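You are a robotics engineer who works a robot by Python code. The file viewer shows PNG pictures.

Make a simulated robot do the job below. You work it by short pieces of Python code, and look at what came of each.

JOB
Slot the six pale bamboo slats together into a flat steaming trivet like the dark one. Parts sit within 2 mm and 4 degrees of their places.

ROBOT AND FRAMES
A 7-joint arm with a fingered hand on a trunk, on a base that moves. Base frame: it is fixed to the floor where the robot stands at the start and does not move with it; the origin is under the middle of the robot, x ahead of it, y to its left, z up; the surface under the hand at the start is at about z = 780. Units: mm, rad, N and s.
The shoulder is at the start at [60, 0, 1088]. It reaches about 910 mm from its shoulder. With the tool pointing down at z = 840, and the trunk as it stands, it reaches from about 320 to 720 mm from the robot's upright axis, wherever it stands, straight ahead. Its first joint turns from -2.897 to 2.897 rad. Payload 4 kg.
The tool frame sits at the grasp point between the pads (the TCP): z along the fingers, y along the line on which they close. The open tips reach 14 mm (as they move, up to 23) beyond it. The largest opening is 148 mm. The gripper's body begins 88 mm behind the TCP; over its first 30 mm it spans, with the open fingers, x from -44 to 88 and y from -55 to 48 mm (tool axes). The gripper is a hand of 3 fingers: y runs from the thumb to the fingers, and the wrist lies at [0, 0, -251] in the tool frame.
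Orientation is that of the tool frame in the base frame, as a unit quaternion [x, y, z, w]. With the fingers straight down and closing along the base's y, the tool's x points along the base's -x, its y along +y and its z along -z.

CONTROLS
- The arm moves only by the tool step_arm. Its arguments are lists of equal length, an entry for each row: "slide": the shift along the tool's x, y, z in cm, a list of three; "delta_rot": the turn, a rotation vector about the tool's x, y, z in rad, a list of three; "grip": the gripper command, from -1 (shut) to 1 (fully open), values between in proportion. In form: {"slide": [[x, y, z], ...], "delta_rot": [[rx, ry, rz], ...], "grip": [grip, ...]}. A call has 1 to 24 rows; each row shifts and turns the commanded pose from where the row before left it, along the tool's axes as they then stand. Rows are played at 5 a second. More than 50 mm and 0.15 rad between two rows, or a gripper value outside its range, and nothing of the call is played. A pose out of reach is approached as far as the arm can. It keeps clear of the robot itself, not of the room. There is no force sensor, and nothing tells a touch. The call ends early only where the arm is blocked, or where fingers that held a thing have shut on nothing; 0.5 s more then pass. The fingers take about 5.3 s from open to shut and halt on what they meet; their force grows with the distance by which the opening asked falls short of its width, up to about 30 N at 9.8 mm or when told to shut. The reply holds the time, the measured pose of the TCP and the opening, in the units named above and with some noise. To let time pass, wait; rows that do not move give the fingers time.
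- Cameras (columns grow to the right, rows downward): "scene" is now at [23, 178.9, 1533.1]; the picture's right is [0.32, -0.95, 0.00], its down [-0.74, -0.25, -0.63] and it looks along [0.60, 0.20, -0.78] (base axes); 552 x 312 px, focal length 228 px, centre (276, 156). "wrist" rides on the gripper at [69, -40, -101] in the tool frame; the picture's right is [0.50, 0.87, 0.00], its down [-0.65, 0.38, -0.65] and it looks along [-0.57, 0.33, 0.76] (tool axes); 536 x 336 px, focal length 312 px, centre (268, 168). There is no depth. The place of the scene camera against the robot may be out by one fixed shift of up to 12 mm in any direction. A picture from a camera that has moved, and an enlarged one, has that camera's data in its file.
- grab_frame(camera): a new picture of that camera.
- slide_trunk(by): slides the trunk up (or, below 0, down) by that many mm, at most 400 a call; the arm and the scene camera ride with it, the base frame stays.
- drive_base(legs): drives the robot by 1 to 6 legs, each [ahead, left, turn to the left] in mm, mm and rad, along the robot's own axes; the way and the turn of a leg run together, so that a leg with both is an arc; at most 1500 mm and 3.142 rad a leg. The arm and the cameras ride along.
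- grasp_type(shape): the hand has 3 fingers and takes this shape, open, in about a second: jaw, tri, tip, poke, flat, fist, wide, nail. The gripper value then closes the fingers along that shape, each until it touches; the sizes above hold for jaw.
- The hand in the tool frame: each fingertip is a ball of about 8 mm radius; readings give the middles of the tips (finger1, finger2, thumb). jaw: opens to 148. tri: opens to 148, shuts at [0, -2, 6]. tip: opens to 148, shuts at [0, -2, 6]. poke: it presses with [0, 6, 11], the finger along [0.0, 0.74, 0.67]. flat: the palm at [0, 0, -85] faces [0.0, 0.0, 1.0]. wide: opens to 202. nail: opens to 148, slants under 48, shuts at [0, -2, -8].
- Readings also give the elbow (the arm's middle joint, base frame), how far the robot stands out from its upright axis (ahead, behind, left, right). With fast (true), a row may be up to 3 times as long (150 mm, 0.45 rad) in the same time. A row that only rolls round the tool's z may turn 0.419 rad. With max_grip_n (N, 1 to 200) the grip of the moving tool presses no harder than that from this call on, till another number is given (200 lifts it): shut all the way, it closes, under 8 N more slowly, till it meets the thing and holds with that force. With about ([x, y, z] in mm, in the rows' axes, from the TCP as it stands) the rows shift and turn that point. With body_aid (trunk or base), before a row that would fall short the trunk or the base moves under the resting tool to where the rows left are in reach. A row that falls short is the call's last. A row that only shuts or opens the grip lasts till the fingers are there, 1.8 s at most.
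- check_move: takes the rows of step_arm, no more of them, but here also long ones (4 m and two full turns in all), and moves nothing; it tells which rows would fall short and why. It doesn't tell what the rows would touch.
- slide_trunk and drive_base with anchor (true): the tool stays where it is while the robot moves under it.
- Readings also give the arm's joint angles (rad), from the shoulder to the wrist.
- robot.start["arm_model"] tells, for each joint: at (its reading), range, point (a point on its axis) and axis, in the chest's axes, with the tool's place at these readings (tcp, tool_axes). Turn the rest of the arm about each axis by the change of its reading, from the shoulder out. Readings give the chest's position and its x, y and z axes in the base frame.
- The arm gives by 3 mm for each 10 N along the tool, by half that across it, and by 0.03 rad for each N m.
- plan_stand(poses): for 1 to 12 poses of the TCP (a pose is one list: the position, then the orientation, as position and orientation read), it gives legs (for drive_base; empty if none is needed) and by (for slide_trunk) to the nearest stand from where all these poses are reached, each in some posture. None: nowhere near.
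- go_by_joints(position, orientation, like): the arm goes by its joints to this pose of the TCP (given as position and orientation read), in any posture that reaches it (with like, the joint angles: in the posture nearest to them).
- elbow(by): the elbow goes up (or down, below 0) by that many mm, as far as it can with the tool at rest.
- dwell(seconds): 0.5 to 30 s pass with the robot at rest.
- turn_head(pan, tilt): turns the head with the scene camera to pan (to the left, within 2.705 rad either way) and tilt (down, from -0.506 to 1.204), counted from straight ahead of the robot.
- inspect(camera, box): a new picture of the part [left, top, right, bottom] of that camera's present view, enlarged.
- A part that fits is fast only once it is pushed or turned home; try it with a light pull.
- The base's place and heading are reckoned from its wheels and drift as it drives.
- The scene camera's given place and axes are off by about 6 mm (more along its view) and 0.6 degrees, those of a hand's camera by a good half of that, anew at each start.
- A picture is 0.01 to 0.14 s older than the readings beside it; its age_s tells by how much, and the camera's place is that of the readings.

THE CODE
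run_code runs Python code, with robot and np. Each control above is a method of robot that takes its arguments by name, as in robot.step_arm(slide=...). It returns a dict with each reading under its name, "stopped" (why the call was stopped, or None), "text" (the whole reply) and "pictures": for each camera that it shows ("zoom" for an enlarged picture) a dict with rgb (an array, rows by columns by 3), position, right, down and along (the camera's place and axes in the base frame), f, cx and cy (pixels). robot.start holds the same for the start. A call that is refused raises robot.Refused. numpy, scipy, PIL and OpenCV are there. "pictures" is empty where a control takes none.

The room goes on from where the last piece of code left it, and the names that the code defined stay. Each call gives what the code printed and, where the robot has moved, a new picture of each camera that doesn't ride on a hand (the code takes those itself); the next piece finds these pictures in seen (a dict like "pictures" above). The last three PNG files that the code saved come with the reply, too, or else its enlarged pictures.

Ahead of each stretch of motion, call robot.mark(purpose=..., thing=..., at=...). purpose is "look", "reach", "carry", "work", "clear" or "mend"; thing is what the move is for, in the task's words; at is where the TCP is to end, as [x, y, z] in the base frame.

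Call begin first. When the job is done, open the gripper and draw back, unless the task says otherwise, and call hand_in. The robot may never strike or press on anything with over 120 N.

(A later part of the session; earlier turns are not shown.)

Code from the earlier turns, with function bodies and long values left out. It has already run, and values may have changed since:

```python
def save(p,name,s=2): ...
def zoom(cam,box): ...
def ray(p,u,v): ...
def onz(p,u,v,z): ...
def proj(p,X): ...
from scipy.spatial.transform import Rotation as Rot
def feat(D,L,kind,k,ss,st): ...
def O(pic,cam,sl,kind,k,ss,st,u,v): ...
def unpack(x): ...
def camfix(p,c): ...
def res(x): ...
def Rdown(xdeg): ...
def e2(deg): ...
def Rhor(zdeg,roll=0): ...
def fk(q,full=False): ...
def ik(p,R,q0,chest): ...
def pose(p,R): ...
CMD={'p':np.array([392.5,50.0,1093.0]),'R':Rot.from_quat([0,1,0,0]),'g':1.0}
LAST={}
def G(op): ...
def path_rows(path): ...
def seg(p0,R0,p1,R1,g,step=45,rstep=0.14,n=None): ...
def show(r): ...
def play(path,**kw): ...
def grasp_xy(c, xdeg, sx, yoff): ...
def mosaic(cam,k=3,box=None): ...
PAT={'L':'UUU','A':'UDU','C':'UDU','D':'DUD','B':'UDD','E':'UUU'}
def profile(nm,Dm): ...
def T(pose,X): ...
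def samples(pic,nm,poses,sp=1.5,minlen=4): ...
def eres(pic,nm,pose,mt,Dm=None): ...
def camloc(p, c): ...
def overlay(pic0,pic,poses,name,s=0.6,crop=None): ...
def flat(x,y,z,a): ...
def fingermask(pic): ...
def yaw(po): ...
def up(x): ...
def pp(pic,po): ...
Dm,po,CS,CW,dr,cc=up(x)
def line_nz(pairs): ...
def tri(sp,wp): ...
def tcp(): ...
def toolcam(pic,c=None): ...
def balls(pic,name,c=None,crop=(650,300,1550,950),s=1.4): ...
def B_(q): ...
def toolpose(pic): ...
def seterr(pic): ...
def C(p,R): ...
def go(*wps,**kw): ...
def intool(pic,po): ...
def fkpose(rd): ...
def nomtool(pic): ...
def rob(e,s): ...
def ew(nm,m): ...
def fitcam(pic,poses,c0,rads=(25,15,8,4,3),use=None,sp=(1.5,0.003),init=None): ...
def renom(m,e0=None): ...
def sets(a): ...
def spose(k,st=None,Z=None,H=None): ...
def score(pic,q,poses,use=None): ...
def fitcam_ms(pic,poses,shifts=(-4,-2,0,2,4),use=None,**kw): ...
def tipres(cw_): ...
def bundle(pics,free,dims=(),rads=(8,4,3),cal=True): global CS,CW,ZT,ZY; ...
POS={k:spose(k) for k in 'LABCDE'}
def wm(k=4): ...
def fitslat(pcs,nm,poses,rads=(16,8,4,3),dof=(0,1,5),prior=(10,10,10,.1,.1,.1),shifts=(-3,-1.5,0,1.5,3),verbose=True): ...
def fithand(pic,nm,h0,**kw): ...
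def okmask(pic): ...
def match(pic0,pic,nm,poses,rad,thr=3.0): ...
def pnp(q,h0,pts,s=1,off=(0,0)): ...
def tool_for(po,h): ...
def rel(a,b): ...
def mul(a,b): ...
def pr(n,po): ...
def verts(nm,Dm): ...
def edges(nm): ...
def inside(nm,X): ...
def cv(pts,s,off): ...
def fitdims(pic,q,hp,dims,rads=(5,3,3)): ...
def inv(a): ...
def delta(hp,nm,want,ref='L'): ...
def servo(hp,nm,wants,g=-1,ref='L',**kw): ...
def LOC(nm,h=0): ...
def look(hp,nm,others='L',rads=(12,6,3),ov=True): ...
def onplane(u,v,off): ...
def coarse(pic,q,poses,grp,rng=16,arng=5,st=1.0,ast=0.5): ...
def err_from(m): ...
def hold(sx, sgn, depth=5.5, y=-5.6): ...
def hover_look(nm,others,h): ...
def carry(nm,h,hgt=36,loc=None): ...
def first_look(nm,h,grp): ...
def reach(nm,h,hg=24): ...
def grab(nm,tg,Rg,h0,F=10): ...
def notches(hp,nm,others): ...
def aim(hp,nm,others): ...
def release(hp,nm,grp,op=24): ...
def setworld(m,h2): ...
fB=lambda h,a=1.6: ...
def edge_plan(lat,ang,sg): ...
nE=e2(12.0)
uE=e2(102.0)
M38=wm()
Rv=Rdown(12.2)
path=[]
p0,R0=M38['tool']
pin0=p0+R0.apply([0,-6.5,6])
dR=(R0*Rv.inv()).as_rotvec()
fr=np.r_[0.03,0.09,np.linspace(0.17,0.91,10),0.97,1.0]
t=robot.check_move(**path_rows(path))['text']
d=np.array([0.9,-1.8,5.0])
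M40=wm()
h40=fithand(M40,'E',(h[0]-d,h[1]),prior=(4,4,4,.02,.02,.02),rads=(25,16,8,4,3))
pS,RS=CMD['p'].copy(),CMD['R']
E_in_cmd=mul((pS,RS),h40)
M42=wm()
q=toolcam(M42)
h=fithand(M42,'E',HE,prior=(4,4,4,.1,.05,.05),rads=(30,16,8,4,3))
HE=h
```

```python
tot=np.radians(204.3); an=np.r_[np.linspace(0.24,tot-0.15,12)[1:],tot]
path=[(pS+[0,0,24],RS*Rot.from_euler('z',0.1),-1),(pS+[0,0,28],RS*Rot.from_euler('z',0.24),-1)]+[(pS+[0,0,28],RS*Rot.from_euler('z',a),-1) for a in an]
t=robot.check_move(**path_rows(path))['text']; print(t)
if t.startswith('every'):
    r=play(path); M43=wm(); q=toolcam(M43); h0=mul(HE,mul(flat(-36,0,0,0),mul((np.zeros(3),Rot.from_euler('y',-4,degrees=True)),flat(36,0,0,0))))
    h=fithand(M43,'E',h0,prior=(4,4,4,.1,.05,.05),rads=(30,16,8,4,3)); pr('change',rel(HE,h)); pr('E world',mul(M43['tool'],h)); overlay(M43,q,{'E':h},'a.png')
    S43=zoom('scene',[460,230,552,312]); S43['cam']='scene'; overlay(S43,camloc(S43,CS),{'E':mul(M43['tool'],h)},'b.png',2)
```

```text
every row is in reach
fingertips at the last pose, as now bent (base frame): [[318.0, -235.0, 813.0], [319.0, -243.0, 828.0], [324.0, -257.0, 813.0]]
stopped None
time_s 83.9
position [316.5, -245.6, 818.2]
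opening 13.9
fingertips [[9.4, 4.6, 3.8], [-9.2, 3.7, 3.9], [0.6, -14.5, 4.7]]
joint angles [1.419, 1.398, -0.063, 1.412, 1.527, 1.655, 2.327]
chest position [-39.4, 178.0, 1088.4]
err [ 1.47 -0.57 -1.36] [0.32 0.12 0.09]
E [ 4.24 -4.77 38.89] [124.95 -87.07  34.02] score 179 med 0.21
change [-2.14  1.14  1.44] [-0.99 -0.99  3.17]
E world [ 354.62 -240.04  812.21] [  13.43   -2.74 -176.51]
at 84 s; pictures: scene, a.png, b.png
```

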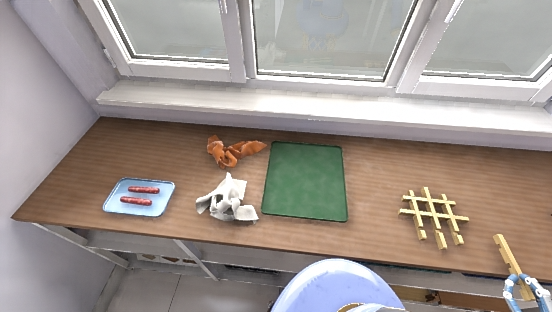

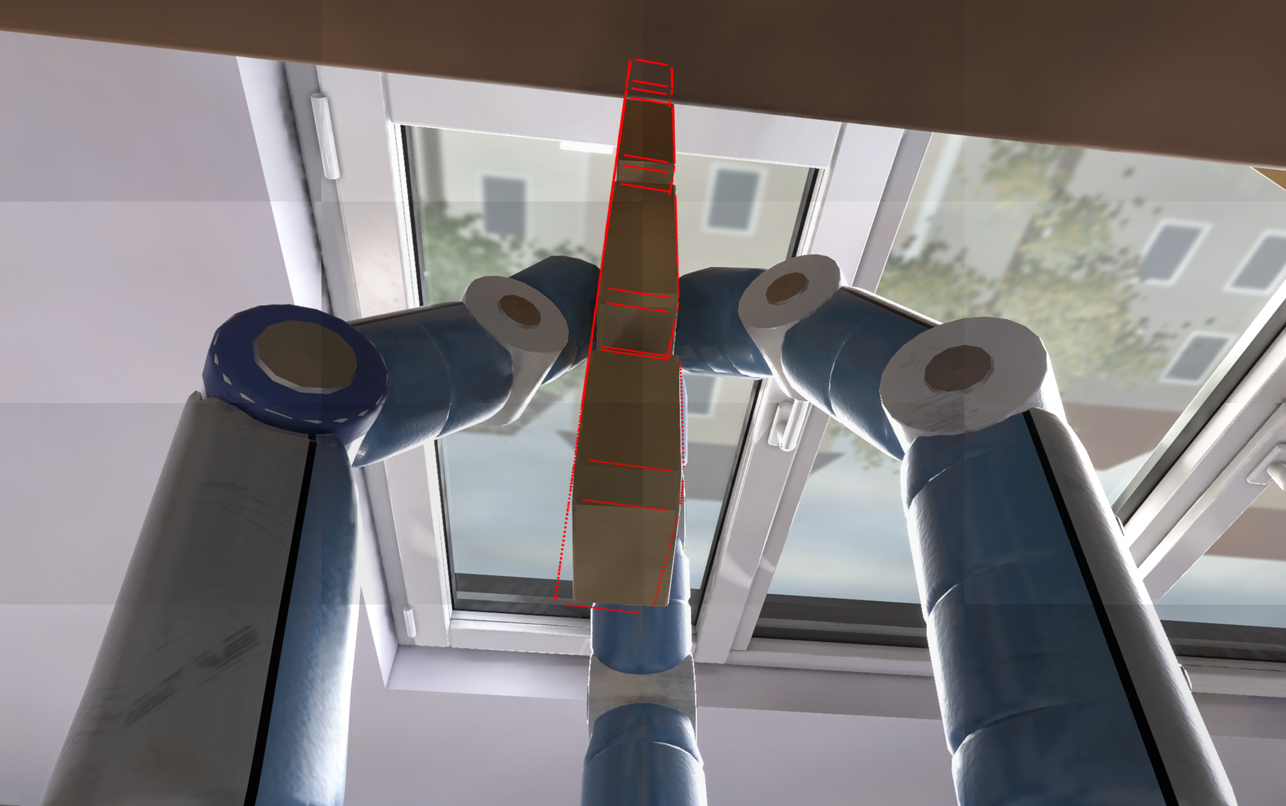

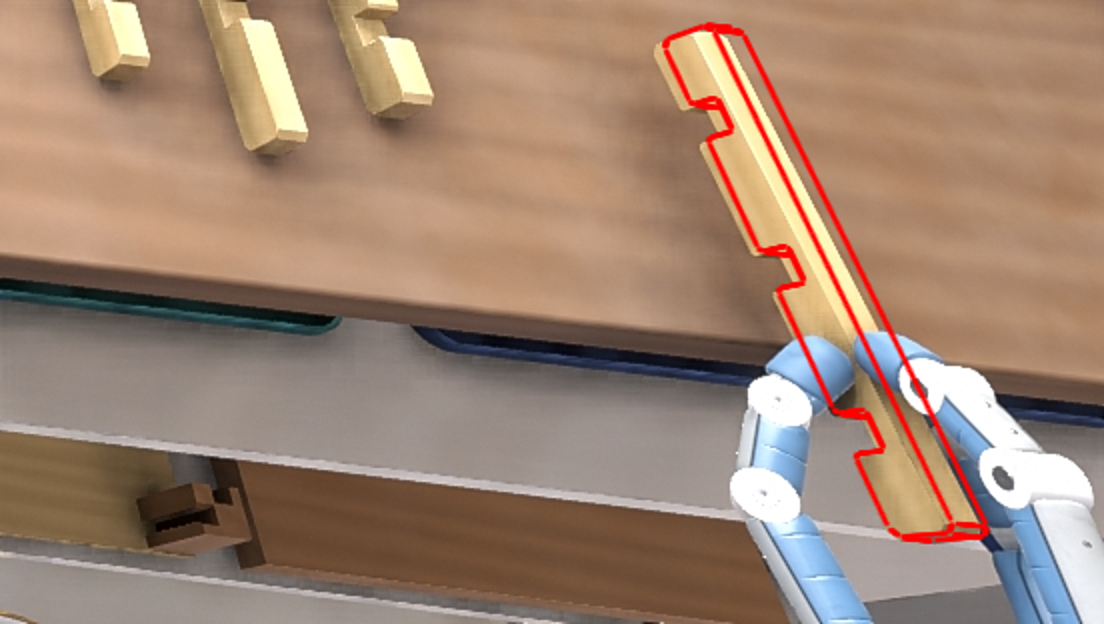

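```python
h43=h; q=toolcam(M43); M43['fm'][:170]=1; M43.pop('ok'); best=None
for ro in (-6,-4,-2):
    for pi_ in (-2,0):
        h0=mul(h43,mul(flat(-20,0,12,0),mul((np.zeros(3),Rot.from_euler('xy',[ro,pi_],degrees=True)),flat(20,0,-12,0))))
        h=fithand(M43,'E',h0,prior=(4,4,4,.1,.05,.05),rads=(20,12,6,3),shifts=(0,1.5),verbose=False); s=score(M43,q,{'E':h}); pr('%.0f'%s,mul(M43['tool'],h))
        if best is None or s>best[0]: best=(s,h)
HE=best[1]; overlay(M43,q,{'E':HE},'a.png',1.2,[750,80,1400,1080])
qs=camloc(S43,CS); ws=coarse(S43,qs,{'E':mul(M43['tool'],HE)},'E',rng=8,arng=3); ws['E']=fitslat([(S43,qs)],'E',ws,rads=(16,12,12),dof=range(6),prior=(4,4,1,.03,.01,.05)); overlay(S43,qs,ws,'b.png',2)
```

```text
104 [ 357.09 -238.24  812.03] [ 13.46  -0.84 177.61]
104 [ 357.06 -238.25  812.02] [ 13.46  -0.85 177.61]
104 [ 357.14 -238.23  812.05] [ 13.46  -0.82 177.66]
104 [ 357.11 -238.24  812.04] [ 13.46  -0.84 177.65]
104 [ 357.14 -238.25  812.04] [ 13.46  -0.83 177.71]
104 [ 357.11 -238.25  812.03] [ 13.46  -0.83 177.71]
coarse E [-4. -3.  0.] 0.0
E [ 352.31 -236.51  811.92] [ 13.57  -0.83 177.24] score 423 med 0.33
at 84 s; pictures: a.png, b.png
```

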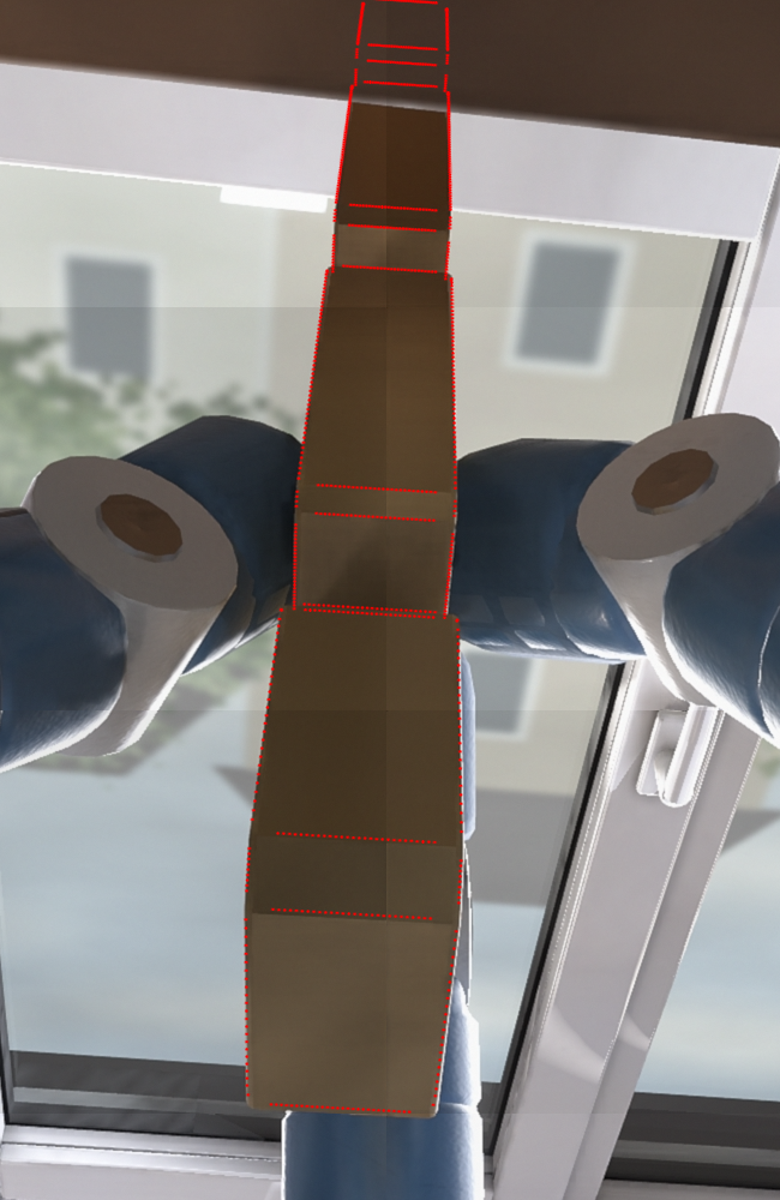

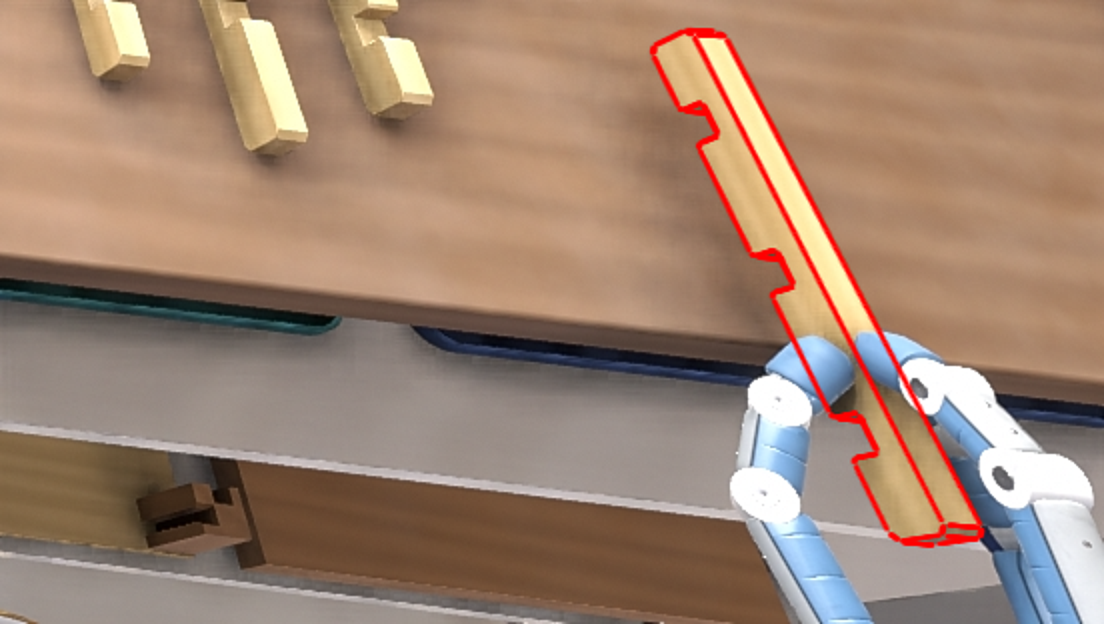

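```python
FL=(np.zeros(3),Rot.from_euler('x',180,degrees=True)); HEf=mul(HE,FL); PAT['E']='DDD'
now=mul((CMD['p'],CMD['R']),HEf); pr('E cmd',now); pr('E world',mul(M43['tool'],HEf))
c=now[0]+nE*((E_in_cmd[0]-now[0])@nE+1.0)
dRw=M43['tool'][1]*CMD['R'].inv()
for yw in (13.5,18):
    Et=(np.array([c[0],c[1],793.9]),dRw.inv()*Rot.from_euler('ZYX',[yw,0.6,0],degrees=True)); pt,Rt=tool_for(Et,HEf)
    W=[(pt,Rt)]; pin=T(Et,[-38,0,0])
    for a in (90,75,60,45,30,15,0): R=Rdown(yw+180)*Rot.from_euler('y',-a,degrees=True); W.append((pin-R.apply([0,-6.8,6]),R))
    W.append((W[-1][0]+[0,0,45],W[-1][1])); pf,Rf=tool_for(mul(POS['L'],LOC('E')),hold(-27.5,-1)); W+=[(pf+[0,0,40],Rf),(pf,Rf)]
    print(yw,np.degrees((Rt.inv()*W[1][1]).as_rotvec()),robot.check_move(**path_rows([(p,R,-1) for p,R in W]))['text'].split('fingertips')[0])
    qq=np.array(LAST['joint angles'])
    for p,R in W: qq,e_=ik(p,R,qq,np.array(LAST['chest position'])); print(qq,round(e_,1))
```

```text
E cmd [ 356.17 -237.77  813.8 ] [13.42 -0.93 -2.71]
E world [ 357.14 -238.23  812.05] [13.46 -0.82 -2.34]
13.5 [ -1.79  -0.78 -26.51] every row is in reach

[ 1.41  1.43 -0.07  1.38  1.53  1.64  2.36] 0.0
[ 1.43  1.47 -0.06  1.34  1.5   1.66  1.9 ] 0.0
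[ 1.34  1.28 -0.16  1.51  1.49  1.48  1.91] 0.0
[ 1.21  1.13 -0.25  1.64  1.47  1.29  1.98] 0.0
[ 1.05  1.01 -0.35  1.71  1.4   1.1   2.11] 0.0
[ 0.86  0.94 -0.47  1.72  1.28  0.94  2.33] 0.0
[ 0.63  0.96 -0.63  1.68  1.1   0.87  2.61] 0.0
[ 0.42  1.06 -0.8   1.59  0.91  0.91  2.91] 0.0
[ 0.39  0.98 -0.86  1.6   0.86  0.98  2.94] 0.0
[ 0.23  0.74 -0.48  1.82  0.5   0.71  1.97] 0.0
[ 0.27  0.82 -0.43  1.81  0.54  0.63  1.93] 0.0
18 [ -1.8  -0.8 -26.5] every row is in reach

[ 1.4   1.47 -0.08  1.27  1.48  1.68  2.43] 0.0
[ 1.42  1.5  -0.07  1.22  1.45  1.7   1.97] 0.0
[ 1.33  1.32 -0.17  1.41  1.43  1.52  1.97] 0.0
[ 1.21  1.16 -0.26  1.54  1.4   1.34  2.02] 0.0
[ 1.05  1.04 -0.36  1.63  1.34  1.15  2.13] 0.0
[ 0.86  0.97 -0.48  1.67  1.23  0.99  2.31] 0.0
[ 0.64  0.97 -0.63  1.65  1.08  0.9   2.56] 0.0
[ 0.43  1.06 -0.79  1.58  0.91  0.91  2.84] 0.0
[ 0.4   0.98 -0.85  1.58  0.85  0.98  2.87] 0.0
[ 0.22  0.74 -0.5   1.82  0.51  0.72  1.96] 0.0
[ 0.26  0.82 -0.45  1.81  0.56  0.64  1.92] 0.0
at 84 s; pictures: scene
```

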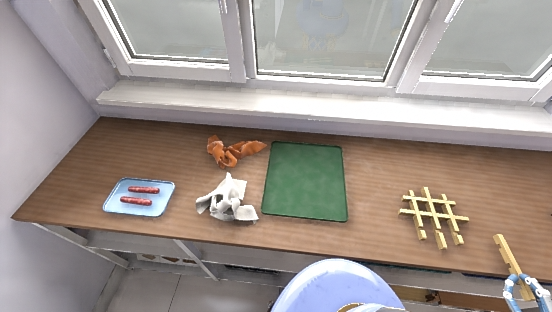

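```python
Et=(np.array([c[0],c[1],793.6]),dRw.inv()*Rot.from_euler('ZYX',[14.5,0.6,0],degrees=True)); pt,Rt=tool_for(Et,HEf)
play(seg(CMD['p'],CMD['R'],pt+[0,0,4],Rt,-1,n=3)+[(pt,Rt,-1)])
def underlook(h0):
    m=wm(); q=toolcam(m); qw=camloc(m,CW); uv=proj(qw,[nE*276.5+uE*l+[0,0,777.5] for l in (-360,-260)]); v=int(uv[:,1].max())+10; m['fm'][:v]=1
    h=fithand(m,'E',h0,prior=(4,4,4,.1,.05,.05),rads=(20,12,6,3),shifts=(-1,0,1)); pr('change',rel(h0,h)); pr('E world',mul(m['tool'],h)); overlay(m,q,{'E':h},'a.png'); return m,h
M44,h=underlook(HEf)
S44=zoom('scene',[460,230,552,312]); S44['cam']='scene'; save(S44,'b.png')
```

```text
stopped None
time_s 85.0
position [316.6, -247.4, 799.3]
opening 14.0
fingertips [[9.4, 4.6, 3.8], [-9.2, 3.7, 3.9], [-0.9, -14.5, 4.9]]
joint angles [1.412, 1.44, -0.072, 1.354, 1.517, 1.641, 2.377]
chest position [-39.5, 177.9, 1088.4]
err [ 0.32 -1.61 -1.2 ] [ 0.11  0.18 -0.13]
E [ 4.85 -3.74 41.4 ] [ 104.14  -88.36 -131.05] score 27 med 0.13
change [-0.33 -0.04  0.05] [-0.25 -0.4  -0.03]
E world [ 357.17 -239.54  792.49] [14.05  0.27 -0.27]
at 85 s; pictures: scene, a.png, b.png
```

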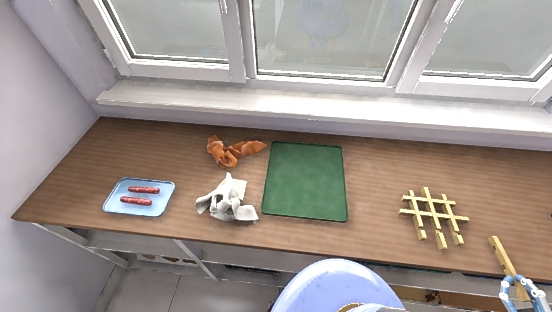

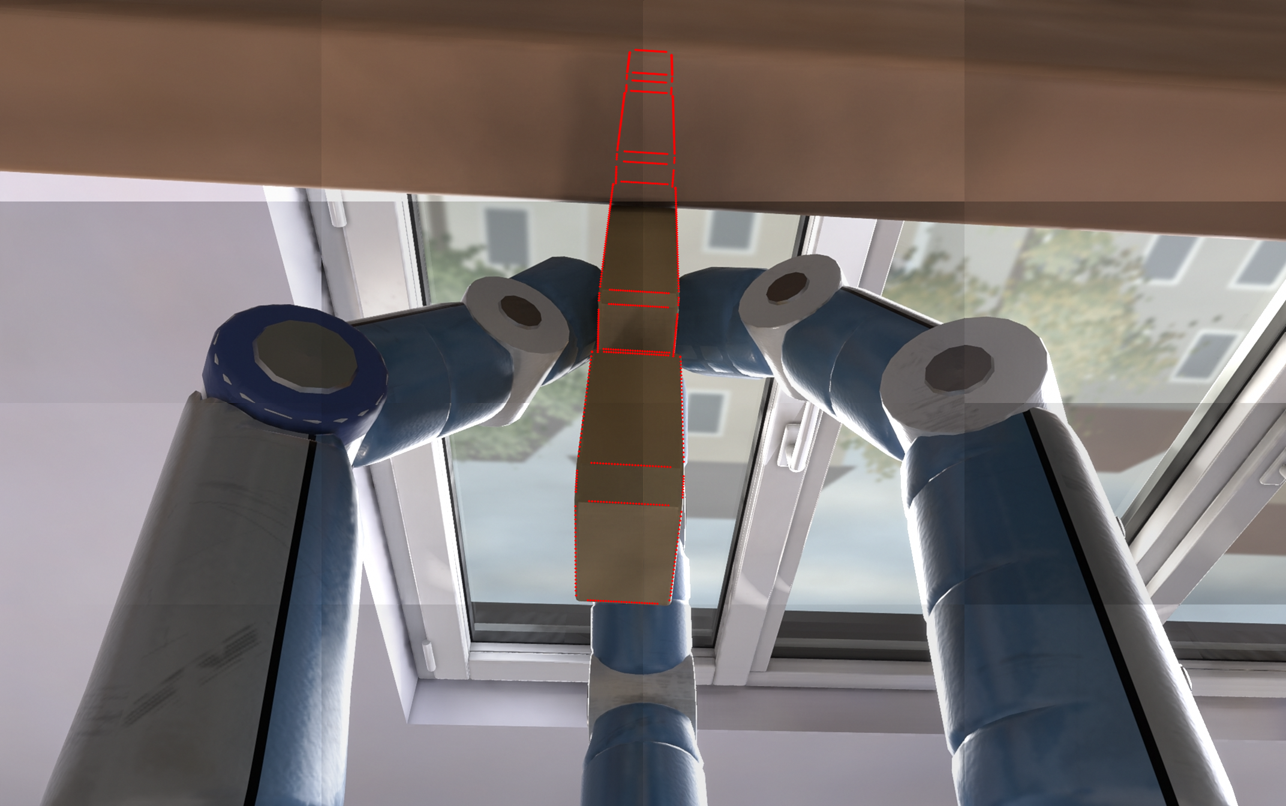

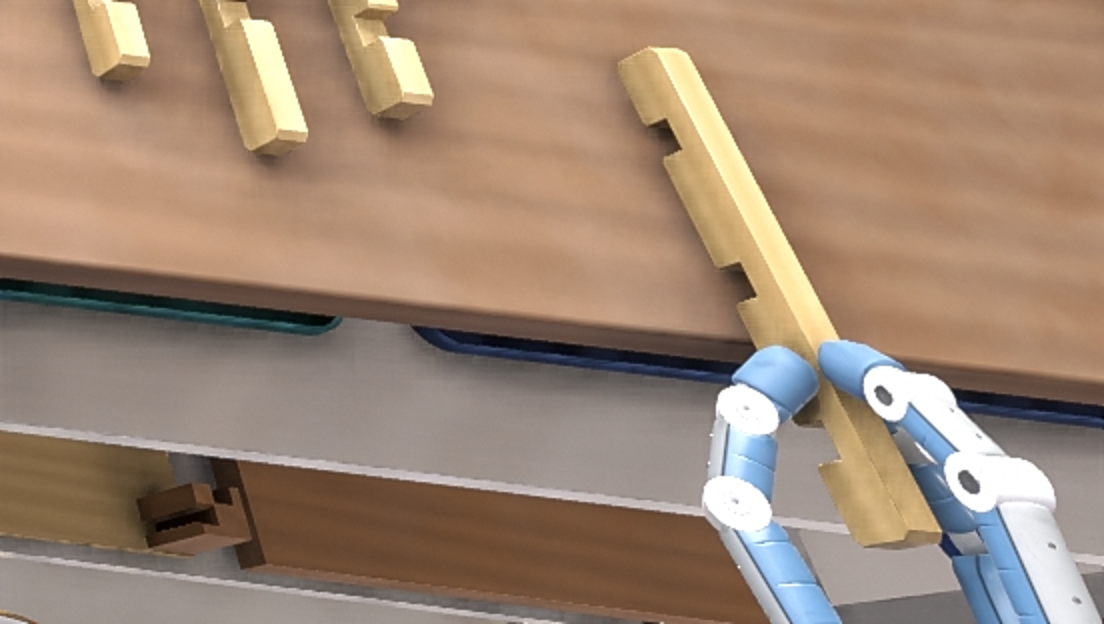

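```python
robot.mark(purpose='clear',thing='last slat',at=[float(v) for v in CMD['p']])
p0=CMD['p']+[0,0,1.2]
play([(p0,CMD['R'],G(o)) for o in (9,12,15,18,30)])
M45,h=underlook(h)
S45=zoom('scene',[460,230,552,312]); S45['cam']='scene'; save(S45,'b.png')
```

```text
stopped None
time_s 86.8
position [317.8, -246.8, 800.0]
opening 30.4
fingertips [[19.7, 12.1, 5.6], [-20.9, 11.1, 6.0], [-0.3, -22.3, 6.2]]
joint angles [1.412, 1.435, -0.072, 1.363, 1.517, 1.641, 2.374]
chest position [-39.4, 178.0, 1088.4]
err [ 1.52 -1.01 -1.7 ] [ 0.03  0.19 -0.2 ]
E [ 5.45 -5.53 37.49] [165.34 -88.66 170.16] score 119 med 0.15
change [-3.96 -1.24 -1.27] [-1.52 -0.24  2.38]
E world [ 353.87 -241.37  792.21] [12.5   0.05  2.1 ]
at 87 s; pictures: scene, a.png, b.png
```

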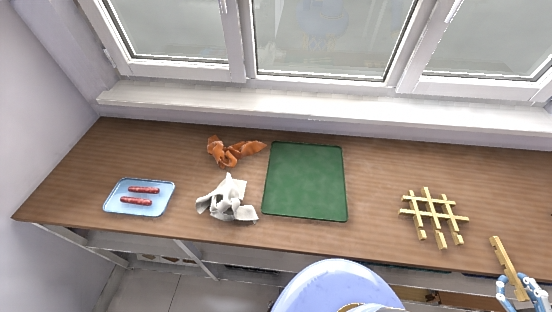

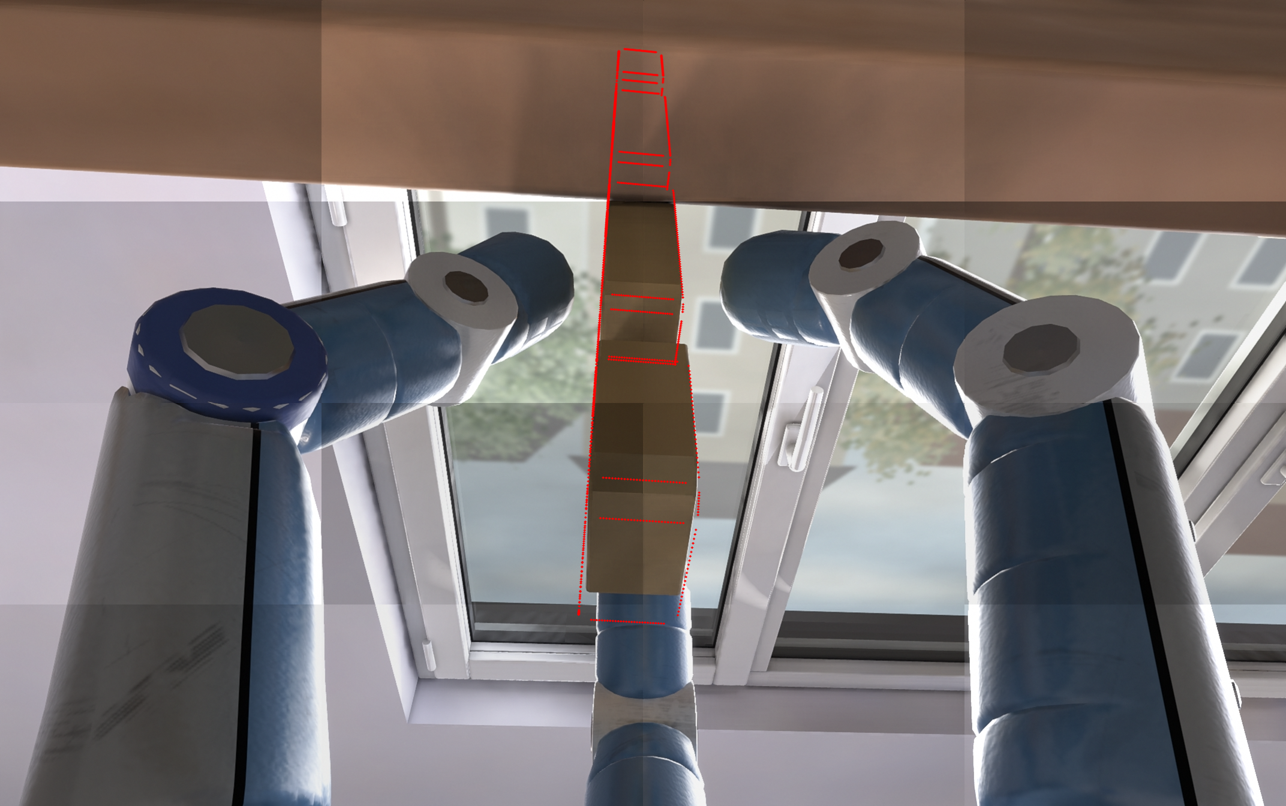

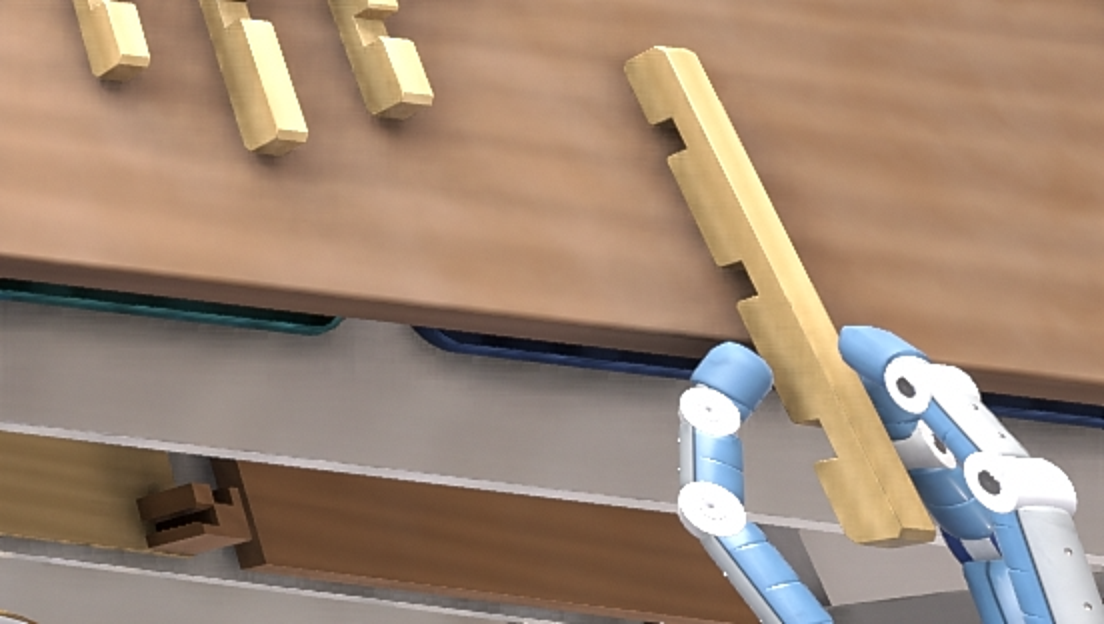

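```python
q=toolcam(M45); h=fithand(M45,'E',mul(h,(np.array([4.5,0,0]),Rot.from_euler('x',-2,degrees=True))),prior=(4,4,4,.02,.02,.05),rads=(20,12,6,3),shifts=(-1,0,1)); Ew=mul(M45['tool'],h); pr('E world',Ew)
qs=camloc(S45,CS); ws=coarse(S45,qs,{'E':flat(*Ew[0][:2],789.4,yaw(Ew))},'E',rng=8,arng=3); ws['E']=fitslat([(S45,qs)],'E',ws,rads=(16,12,12))
overlay(M45,q,{'E':h},'a.png')
err_from(M45); yw=np.degrees(yaw(Ew)+yaw(ws['E']))/2; Ef=flat(*Ew[0],np.radians(yw))
p0,R0=M45['tool']; Rh=Rdown(yw+180)*Rot.from_euler('y',-90,degrees=True); pinA=T(Ef,[-38,0,0]); ph=pinA-Rh.apply([0,-7.3,6]); print(ph-p0)
pth=[(p0+(ph-p0)*f,R0*Rot.from_rotvec((R0.inv()*Rh).as_rotvec()*f)) for f in (0.1,0.3,0.55,0.8,1.0)]
for f in fr:
    R=Rdown(yw+180)*Rot.from_euler('y',-90*(1-f),degrees=True)
    pth.append((T(Ef,[-38+7*f**2,0,6.5*f])-R.apply([0,-7.3,6]),R))
for p,R in pth[:7]+pth[-2:]: print(Ef[1].inv().apply(T((p,R),np.array([[26,15,6],[-26,15,6],[0,-30,6]]))-Ef[0]).ravel())
path=[(*C(p,R),G(46)) for p,R in pth]; print(robot.check_move(**path_rows(path))['text'])
```

```text
E [ 5.68 -5.31 41.68] [170.52 -88.95 163.19] score 113 med 0.14
E world [ 357.89 -240.15  792.  ] [12.47  0.36  0.31]
coarse E [-3.  0.  0.] 0.0
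E [ 355.32 -240.83  789.4 ] [12.72  0.    0.  ] score 427 med 0.29
[-3.59  4.56 -8.44]
[-36.19  26.87 -10.2  -35.11   5.76  37.31 -35.94 -24.81  -4.7 ]
[-36.61  26.16 -14.04 -35.76   9.56  35.23 -36.38 -24.78  -3.77]
[-37.12  25.01 -18.59 -36.56  14.23  32.28 -36.94 -24.4   -2.49]
[-37.61  23.6  -22.84 -37.36  18.78  28.94 -37.52 -23.62  -1.12]
[-38.   22.3 -26.  -38.   22.3  26.  -38.  -22.7   0. ]
[-39.22  22.3  -25.78 -36.77  22.3   26.17 -37.99 -22.7    0.2 ]
[-41.61  22.3  -25.16 -34.28  22.3   26.33 -37.94 -22.7    0.59]
[-57.38  22.3    5.08  -5.44  22.3    7.53 -31.41 -22.7    6.3 ]
[-57.   22.3   6.5  -5.   22.3   6.5 -31.  -22.7   6.5]
every row is in reach
fingertips at the last pose, as now bent (base frame): [[304.0, -231.0, 799.0], [344.0, -223.0, 799.0], [332.0, -261.0, 799.0]]
at 87 s; pictures: scene, a.png
```

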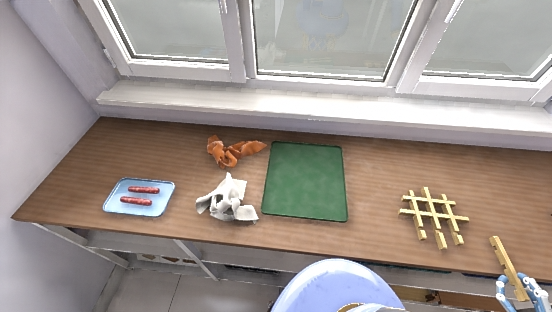

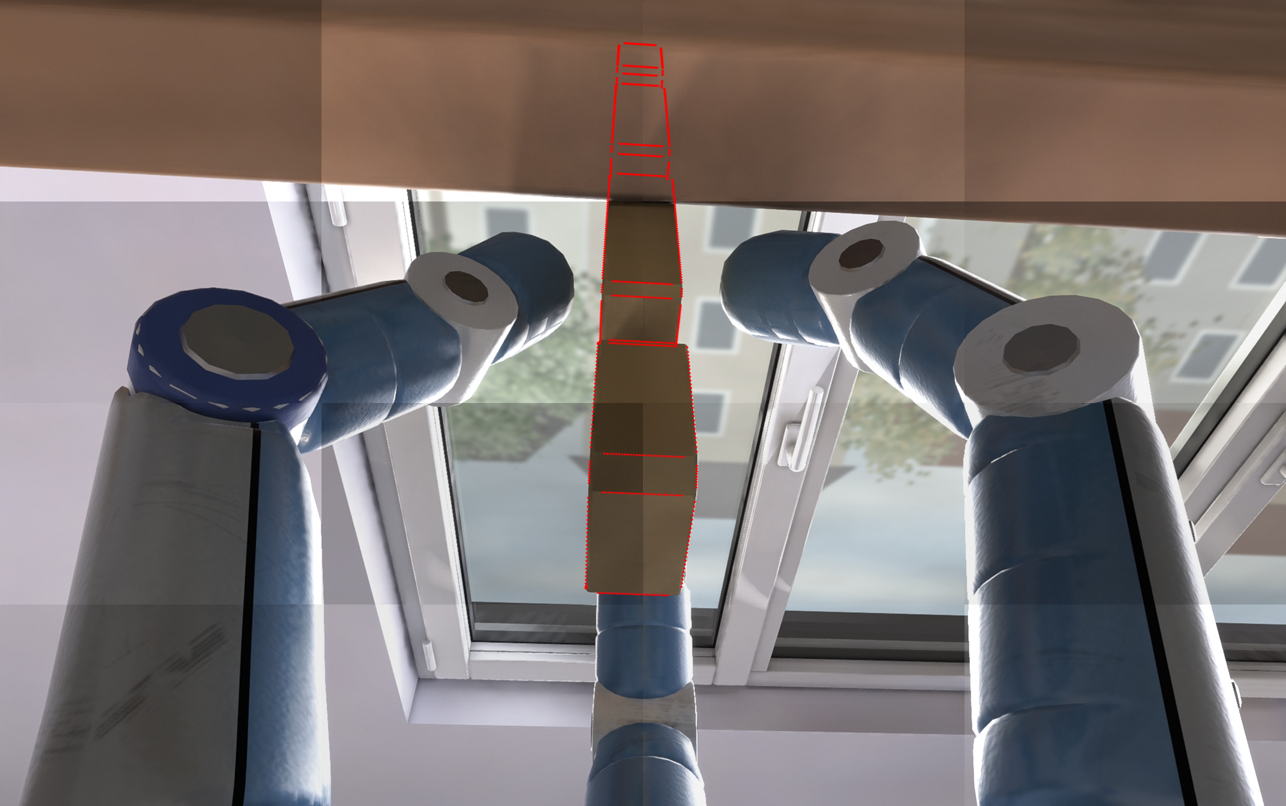

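```python
robot.mark(purpose='reach',thing='last slat, from above',at=[float(v) for v in path[-1][0]])
r=play(path); POS['E']=flat(*ws['E'][0],np.radians(yw))
HE=hold(-27.5,-1,depth=3.8,y=-5)
M46,tg,Rg=hover_look('E','LABCD',HE); pr('in hand',rel(M46['tool'],POS['E']))
```

```text
stopped None
time_s 91.4
position [327.3, -238.1, 804.3]
opening 46.7
fingertips [[26.8, 16.9, 5.3], [-27.0, 15.0, 6.0], [-0.1, -29.6, 6.2]]
joint angles [0.442, 1.023, -0.75, 1.58, 0.852, 0.89, 2.972]
chest position [-38.4, 178.4, 1085.2]
err [ 1.91  0.3  -1.46] [ 0.11 -0.12 -0.02]
coarse E [2. 1. 0.] 0.0
E [ 356.81 -239.59  788.98] [12.32 -0.13 -0.08] score 306 med 0.19
moved [ 1.49  1.24 -0.42]
to go [ 2.11 -2.   -0.04] [ 0.02  0.28 -0.46]
in hand [-29.01  -7.61  14.38] [-179.54   -0.27 -179.92]
at 91 s; pictures: scene, a.png
```

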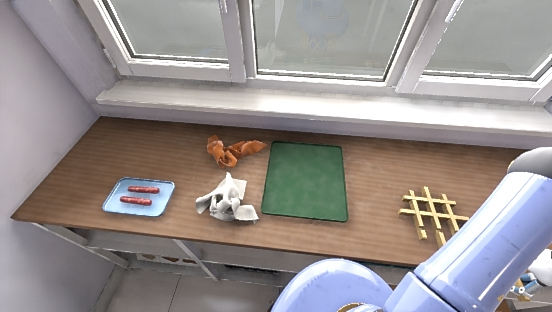

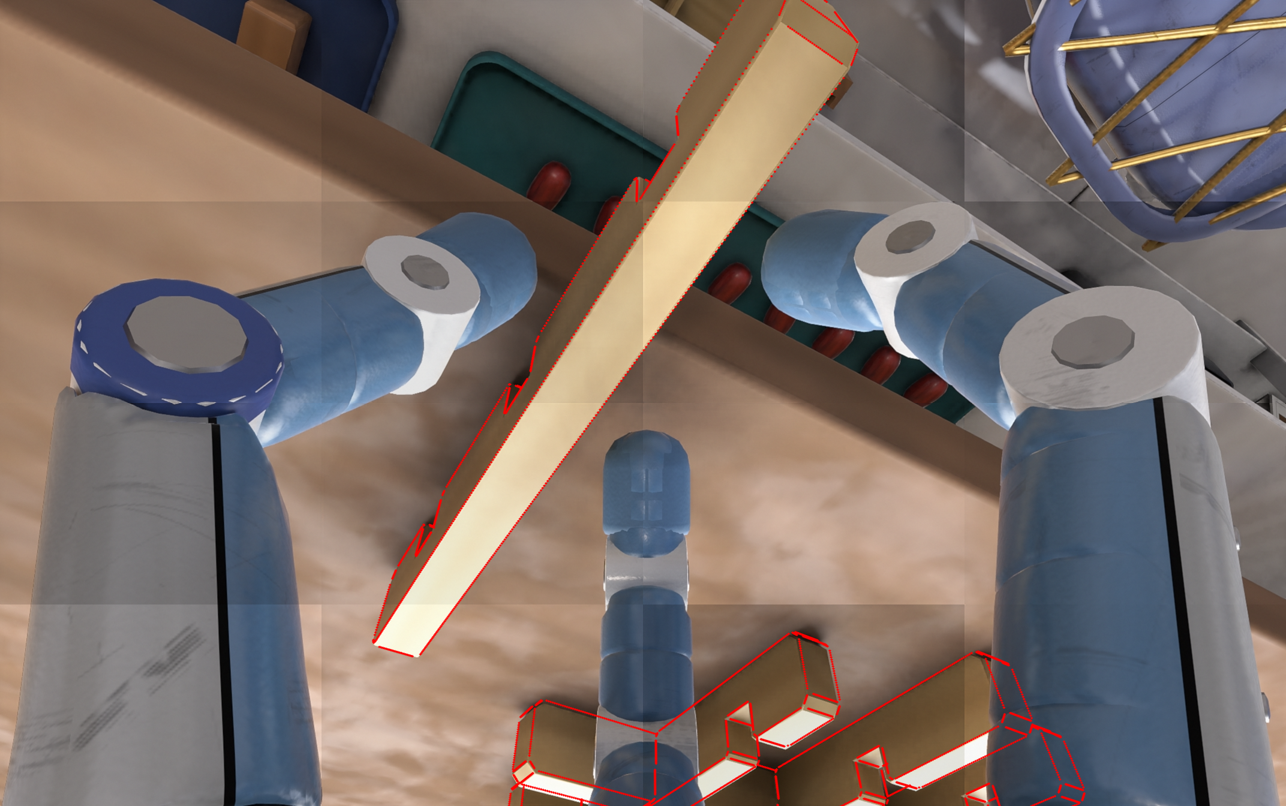

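```python
d=np.array([-1.5,-2.6,0.5]); play([(CMD['p']+CMD['R'].apply(d),CMD['R'],G(32))])
M47=wm(); h=fithand(M47,'E',hold(-27.5,-1,depth=4.1,y=-5))
if abs(h[0][2]-13.8)<1.0 and abs(h[0][0]+27.5)<1.5:
    play([(CMD['p'],CMD['R'],-1)],max_grip_n=11)
    M48=wm(); HE=fithand(M48,'E',h,rads=(30,16,8,4,3)); print(HE[1].inv().apply(M48['tips']-HE[0])); overlay(M48,toolcam(M48),{'E':HE},'a.png')
```

```text
stopped None
time_s 92.7
position [328.2, -241.0, 805.2]
opening 31.1
fingertips [[15.2, 8.4, 4.1], [-15.8, 8.9, 4.2], [0.3, -20.8, 4.9]]
joint angles [0.445, 1.028, -0.75, 1.566, 0.85, 0.897, 2.979]
chest position [-38.4, 178.4, 1085.2]
err [ 0.78 -0.4  -0.07] [ 0.22 -0.1  -0.02]
E [-27.61  -5.32  14.78] [-179.78    0.04  179.95] score 242 med 0.13
stopped None
time_s 94.4
position [328.2, -241.0, 805.1]
opening 13.1
fingertips [[7.3, 6.9, 4.0], [-6.2, 6.6, 3.9], [0.0, -16.6, 5.9]]
joint angles [0.445, 1.028, -0.75, 1.566, 0.85, 0.897, 2.979]
chest position [-38.4, 178.4, 1085.1]
err [ 0.78 -0.4  -0.17] [ 0.22 -0.1  -0.02]
E [-27.78  -3.72  14.  ] [ 179.8    -0.16 -175.6 ] score 227 med 0.15
[[-35.07  11.47   9.06]
 [-21.57  11.14   9.22]
 [-27.85 -12.13   8.98]]
at 94 s; pictures: scene, a.png
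```

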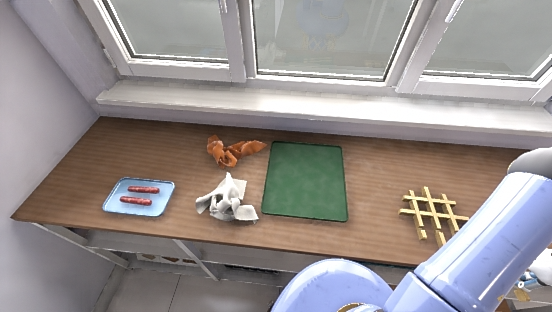

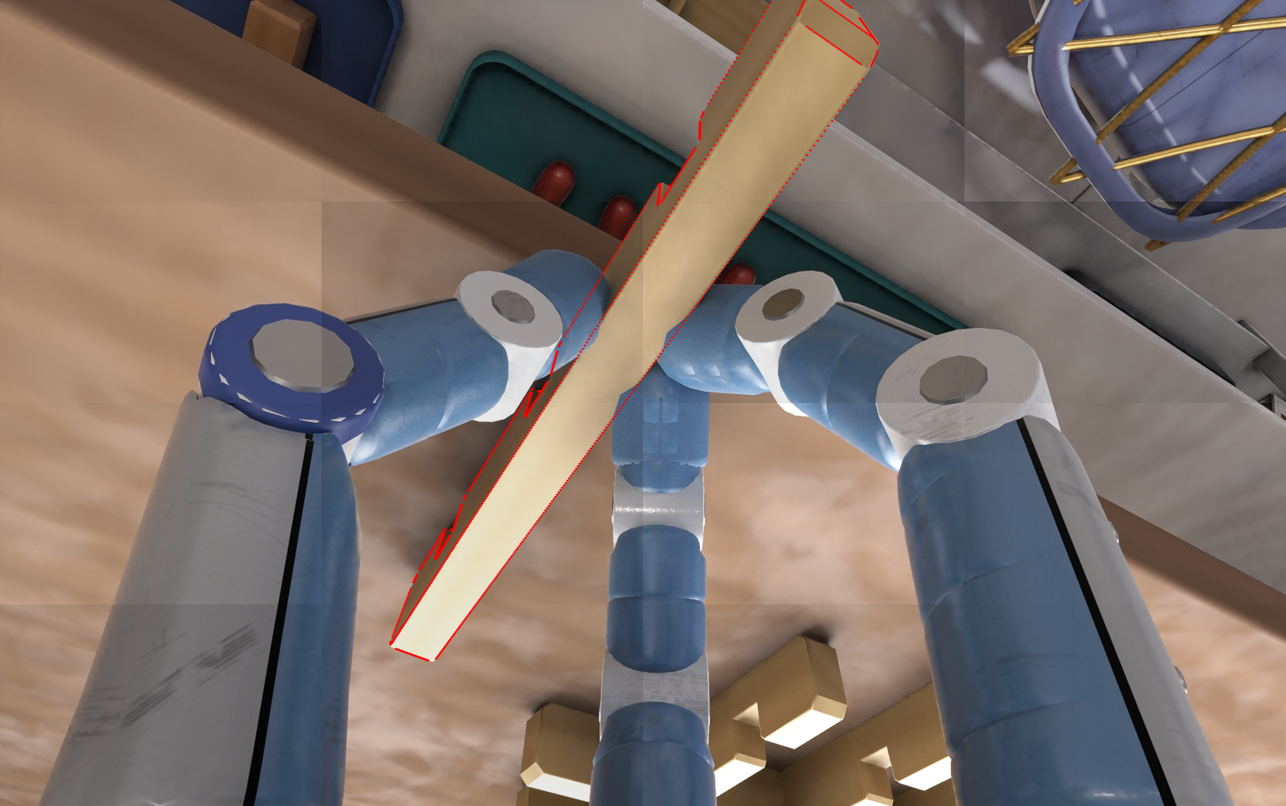

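```python
hd=mul(HE,mul(flat(-28,0,9,0),mul((np.zeros(3),Rot.from_euler('y',1.2,degrees=True)),flat(28,0,-9,0))))
pt,path=carry('E',hd,hgt=37,loc=flat(-1.1,55,0,0)); robot.mark(purpose='carry',thing='last slat',at=[float(v) for v in pt])
t=robot.check_move(**path_rows(path))['text']; print(len(path),t)
if t.startswith('every'):
    play(path[:2]); M49=wm(); h=fithand(M49,'E',hd); pr('change',rel(hd,h))
    if np.linalg.norm(h[0]-hd[0])<1.5:
        play(path[2:]); M50,hp=first_look('E',h,'LACBD'); notches(hp,'E','ABC')
    else: overlay(M49,toolcam(M49),{'E':h},'a.png')
```

```text
17 every row is in reach
fingertips at the last pose, as now bent (base frame): [[399.0, -93.0, 834.0], [397.0, -80.0, 835.0], [421.0, -82.0, 834.0]]
stopped None
time_s 95.3
position [327.3, -239.7, 820.8]
opening 13.0
fingertips [[6.6, 5.5, 4.0], [-7.3, 5.8, 4.2], [0.3, -17.2, 5.9]]
joint angles [0.435, 1.0, -0.77, 1.569, 0.831, 0.923, 2.988]
chest position [-38.4, 178.4, 1085.1]
err [-0.12  0.9  -0.47] [ 0.11 -0.12 -0.02]
E [-27.63  -4.42  14.52] [ 179.63   -0.99 -175.78] score 230 med 0.14
change [ 0.04 -0.73  0.12] [ 0.1  -0.36 -0.18]
stopped None
time_s 98.8
position [403.6, -84.0, 837.7]
opening 13.2
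fingertips [[5.5, 5.8, 3.9], [-6.6, 6.2, 3.1], [0.3, -17.2, 5.9]]
joint angles [0.281, 0.728, -0.468, 1.845, 0.625, 0.693, 1.831]
chest position [-39.9, 178.6, 1087.5]
err [-0.26  0.85 -1.6 ] [0.42 0.31 0.04]
E [-27.68  -4.48  14.2 ] [-180.     -1.08 -174.79] score 236 med 0.16
coarse LACBD [1. 1. 0.] 0.0
E [-27.68  -4.48  14.2 ] [-180.     -1.07 -174.79] score 236 med 0.16
L [-28.86 -54.94  53.01] [ 179.58   -1.51 -175.42] score 107 med 0.36
 E in L [-1.84 53.4  34.62] [-0.39 -0.47  0.64]
A [ 26.14 -55.44  52.13] [-91.67  -4.61 178.35] score 160 med 0.17
 E in A [-52.27  54.28  35.41] [88.25 -0.71  0.65]
C [-83.86 -54.62  55.33] [  88.35    4.57 -178.46] score 178 med 0.29
 E in C [54.84 55.69 35.41] [-91.73  -0.6    0.69]
B [-29.   -54.91  53.69] [-91.36  -4.58 178.46] score 100 med 0.16
 E in B [-53.45  -1.07  35.32] [88.55 -0.58  0.67]
D [ -30.27 -109.81   57.99] [ 179.53   -1.69 -175.44] score 202 med 0.17
 E in D [ -3.03 108.49  35.21] [-0.42 -0.65  0.67]
L world [456.36 -44.98 789.75] [100.2   -0.28   0.12]
notch of A from the held notch [  0.23   0.68 -34.74]
notch of B from the held notch [  0.67   1.17 -35.35]
notch of C from the held notch [  0.28   1.4  -36.01]
at 99 s; pictures: scene, a.png
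```

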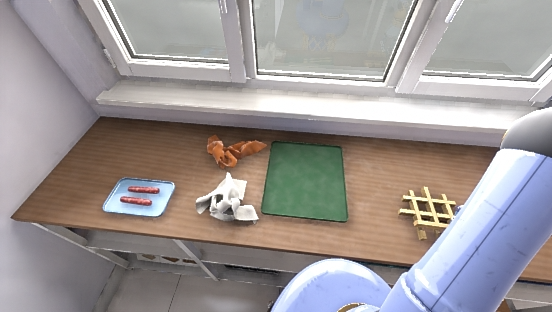

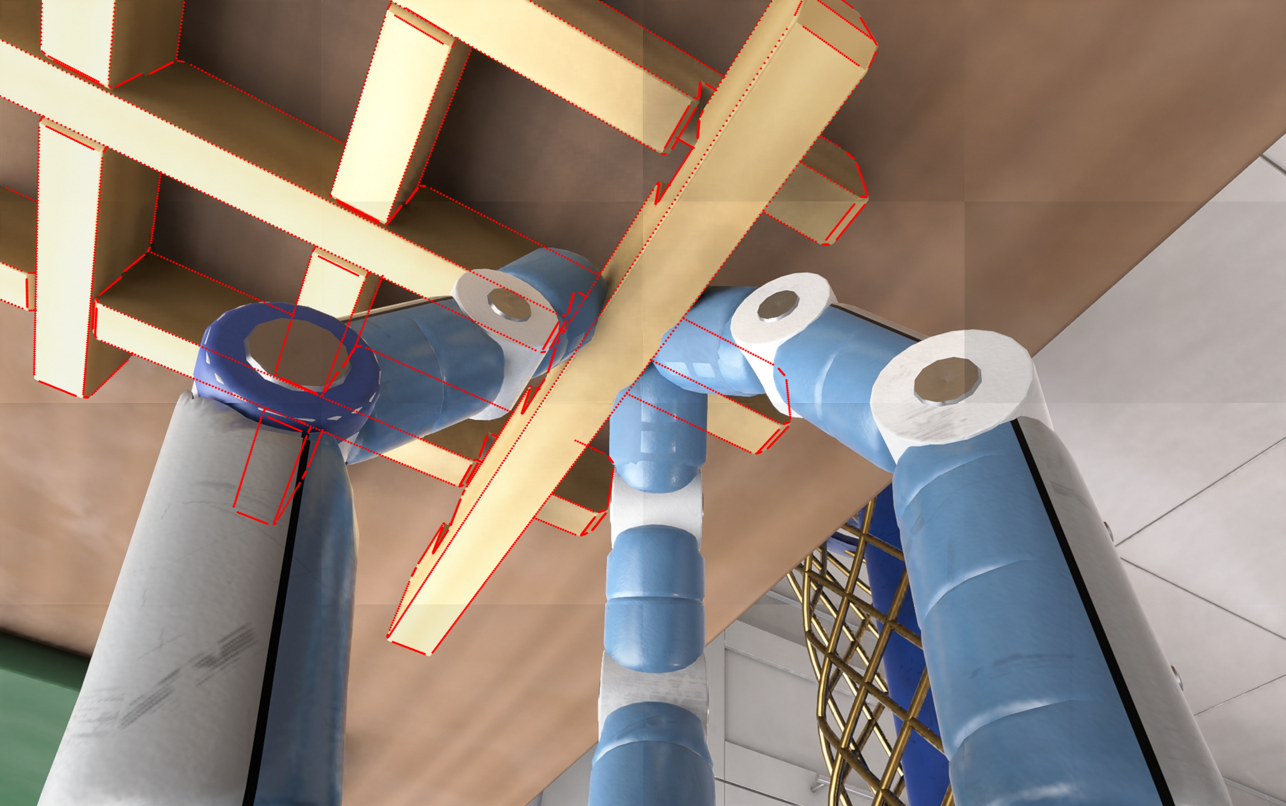

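```python
f_=aim(hp,'E','ABC'); hp=servo(hp,'E',[(f_(26),2)])
M51,hp=look(hp,'E','LACBD'); notches(hp,'E','ABC')
```

```text
notch offsets [[-1.32, -0.16, -0.57], [-0.87, -0.04, -0.7], [-1.25, -0.17, -0.91]]
stopped None
time_s 99.5
position [402.0, -84.4, 830.5]
opening 13.3
fingertips [[5.5, 5.8, 3.9], [-6.6, 6.2, 3.1], [0.3, -17.2, 5.9]]
joint angles [0.295, 0.731, -0.449, 1.866, 0.646, 0.649, 1.798]
chest position [-39.8, 178.6, 1087.5]
err [-0.33 -0.03 -0.35] [0.09 0.21 0.11]
E [-27.65  -4.49  14.08] [ 179.98   -1.11 -174.73] score 236 med 0.18
L [-25.52 -56.39  40.73] [ 179.93   -0.89 -174.98] score 89 med 0.40
 E in L [ 1.79 54.03 22.03] [-0.07  0.21  0.25]
A [ 25.74 -56.81  45.31] [-91.22  -5.29 179.07] score 157 med 0.15
 E in A [-53.84  54.06  27.26] [88.7   0.06  0.  ]
C [-84.21 -57.03  47.08] [  88.73    5.3  -179.11] score 191 med 0.28
 E in C [56.59 55.81 27.02] [-91.35   0.1   -0.  ]
B [-29.23 -56.63  45.86] [-90.82  -5.17 179.2 ] score 79 med 0.14
 E in B [-54.81  -1.2   26.94] [89.1   0.23  0.12]
D [ -30.11 -111.6    50.92] [-179.92   -1.   -174.78] score 164 med 0.20
 E in D [ -3.24 110.    26.89] [0.09 0.11 0.06]
L world [456.46 -49.24 795.  ] [100.38  -0.14  -0.1 ]
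notch of A from the held notch [  0.95  -0.06 -27.31]
notch of B from the held notch [  1.31   0.15 -26.93]
notch of C from the held notch [  0.87  -0.28 -26.93]
at 100 s; pictures: scene, a.png
```

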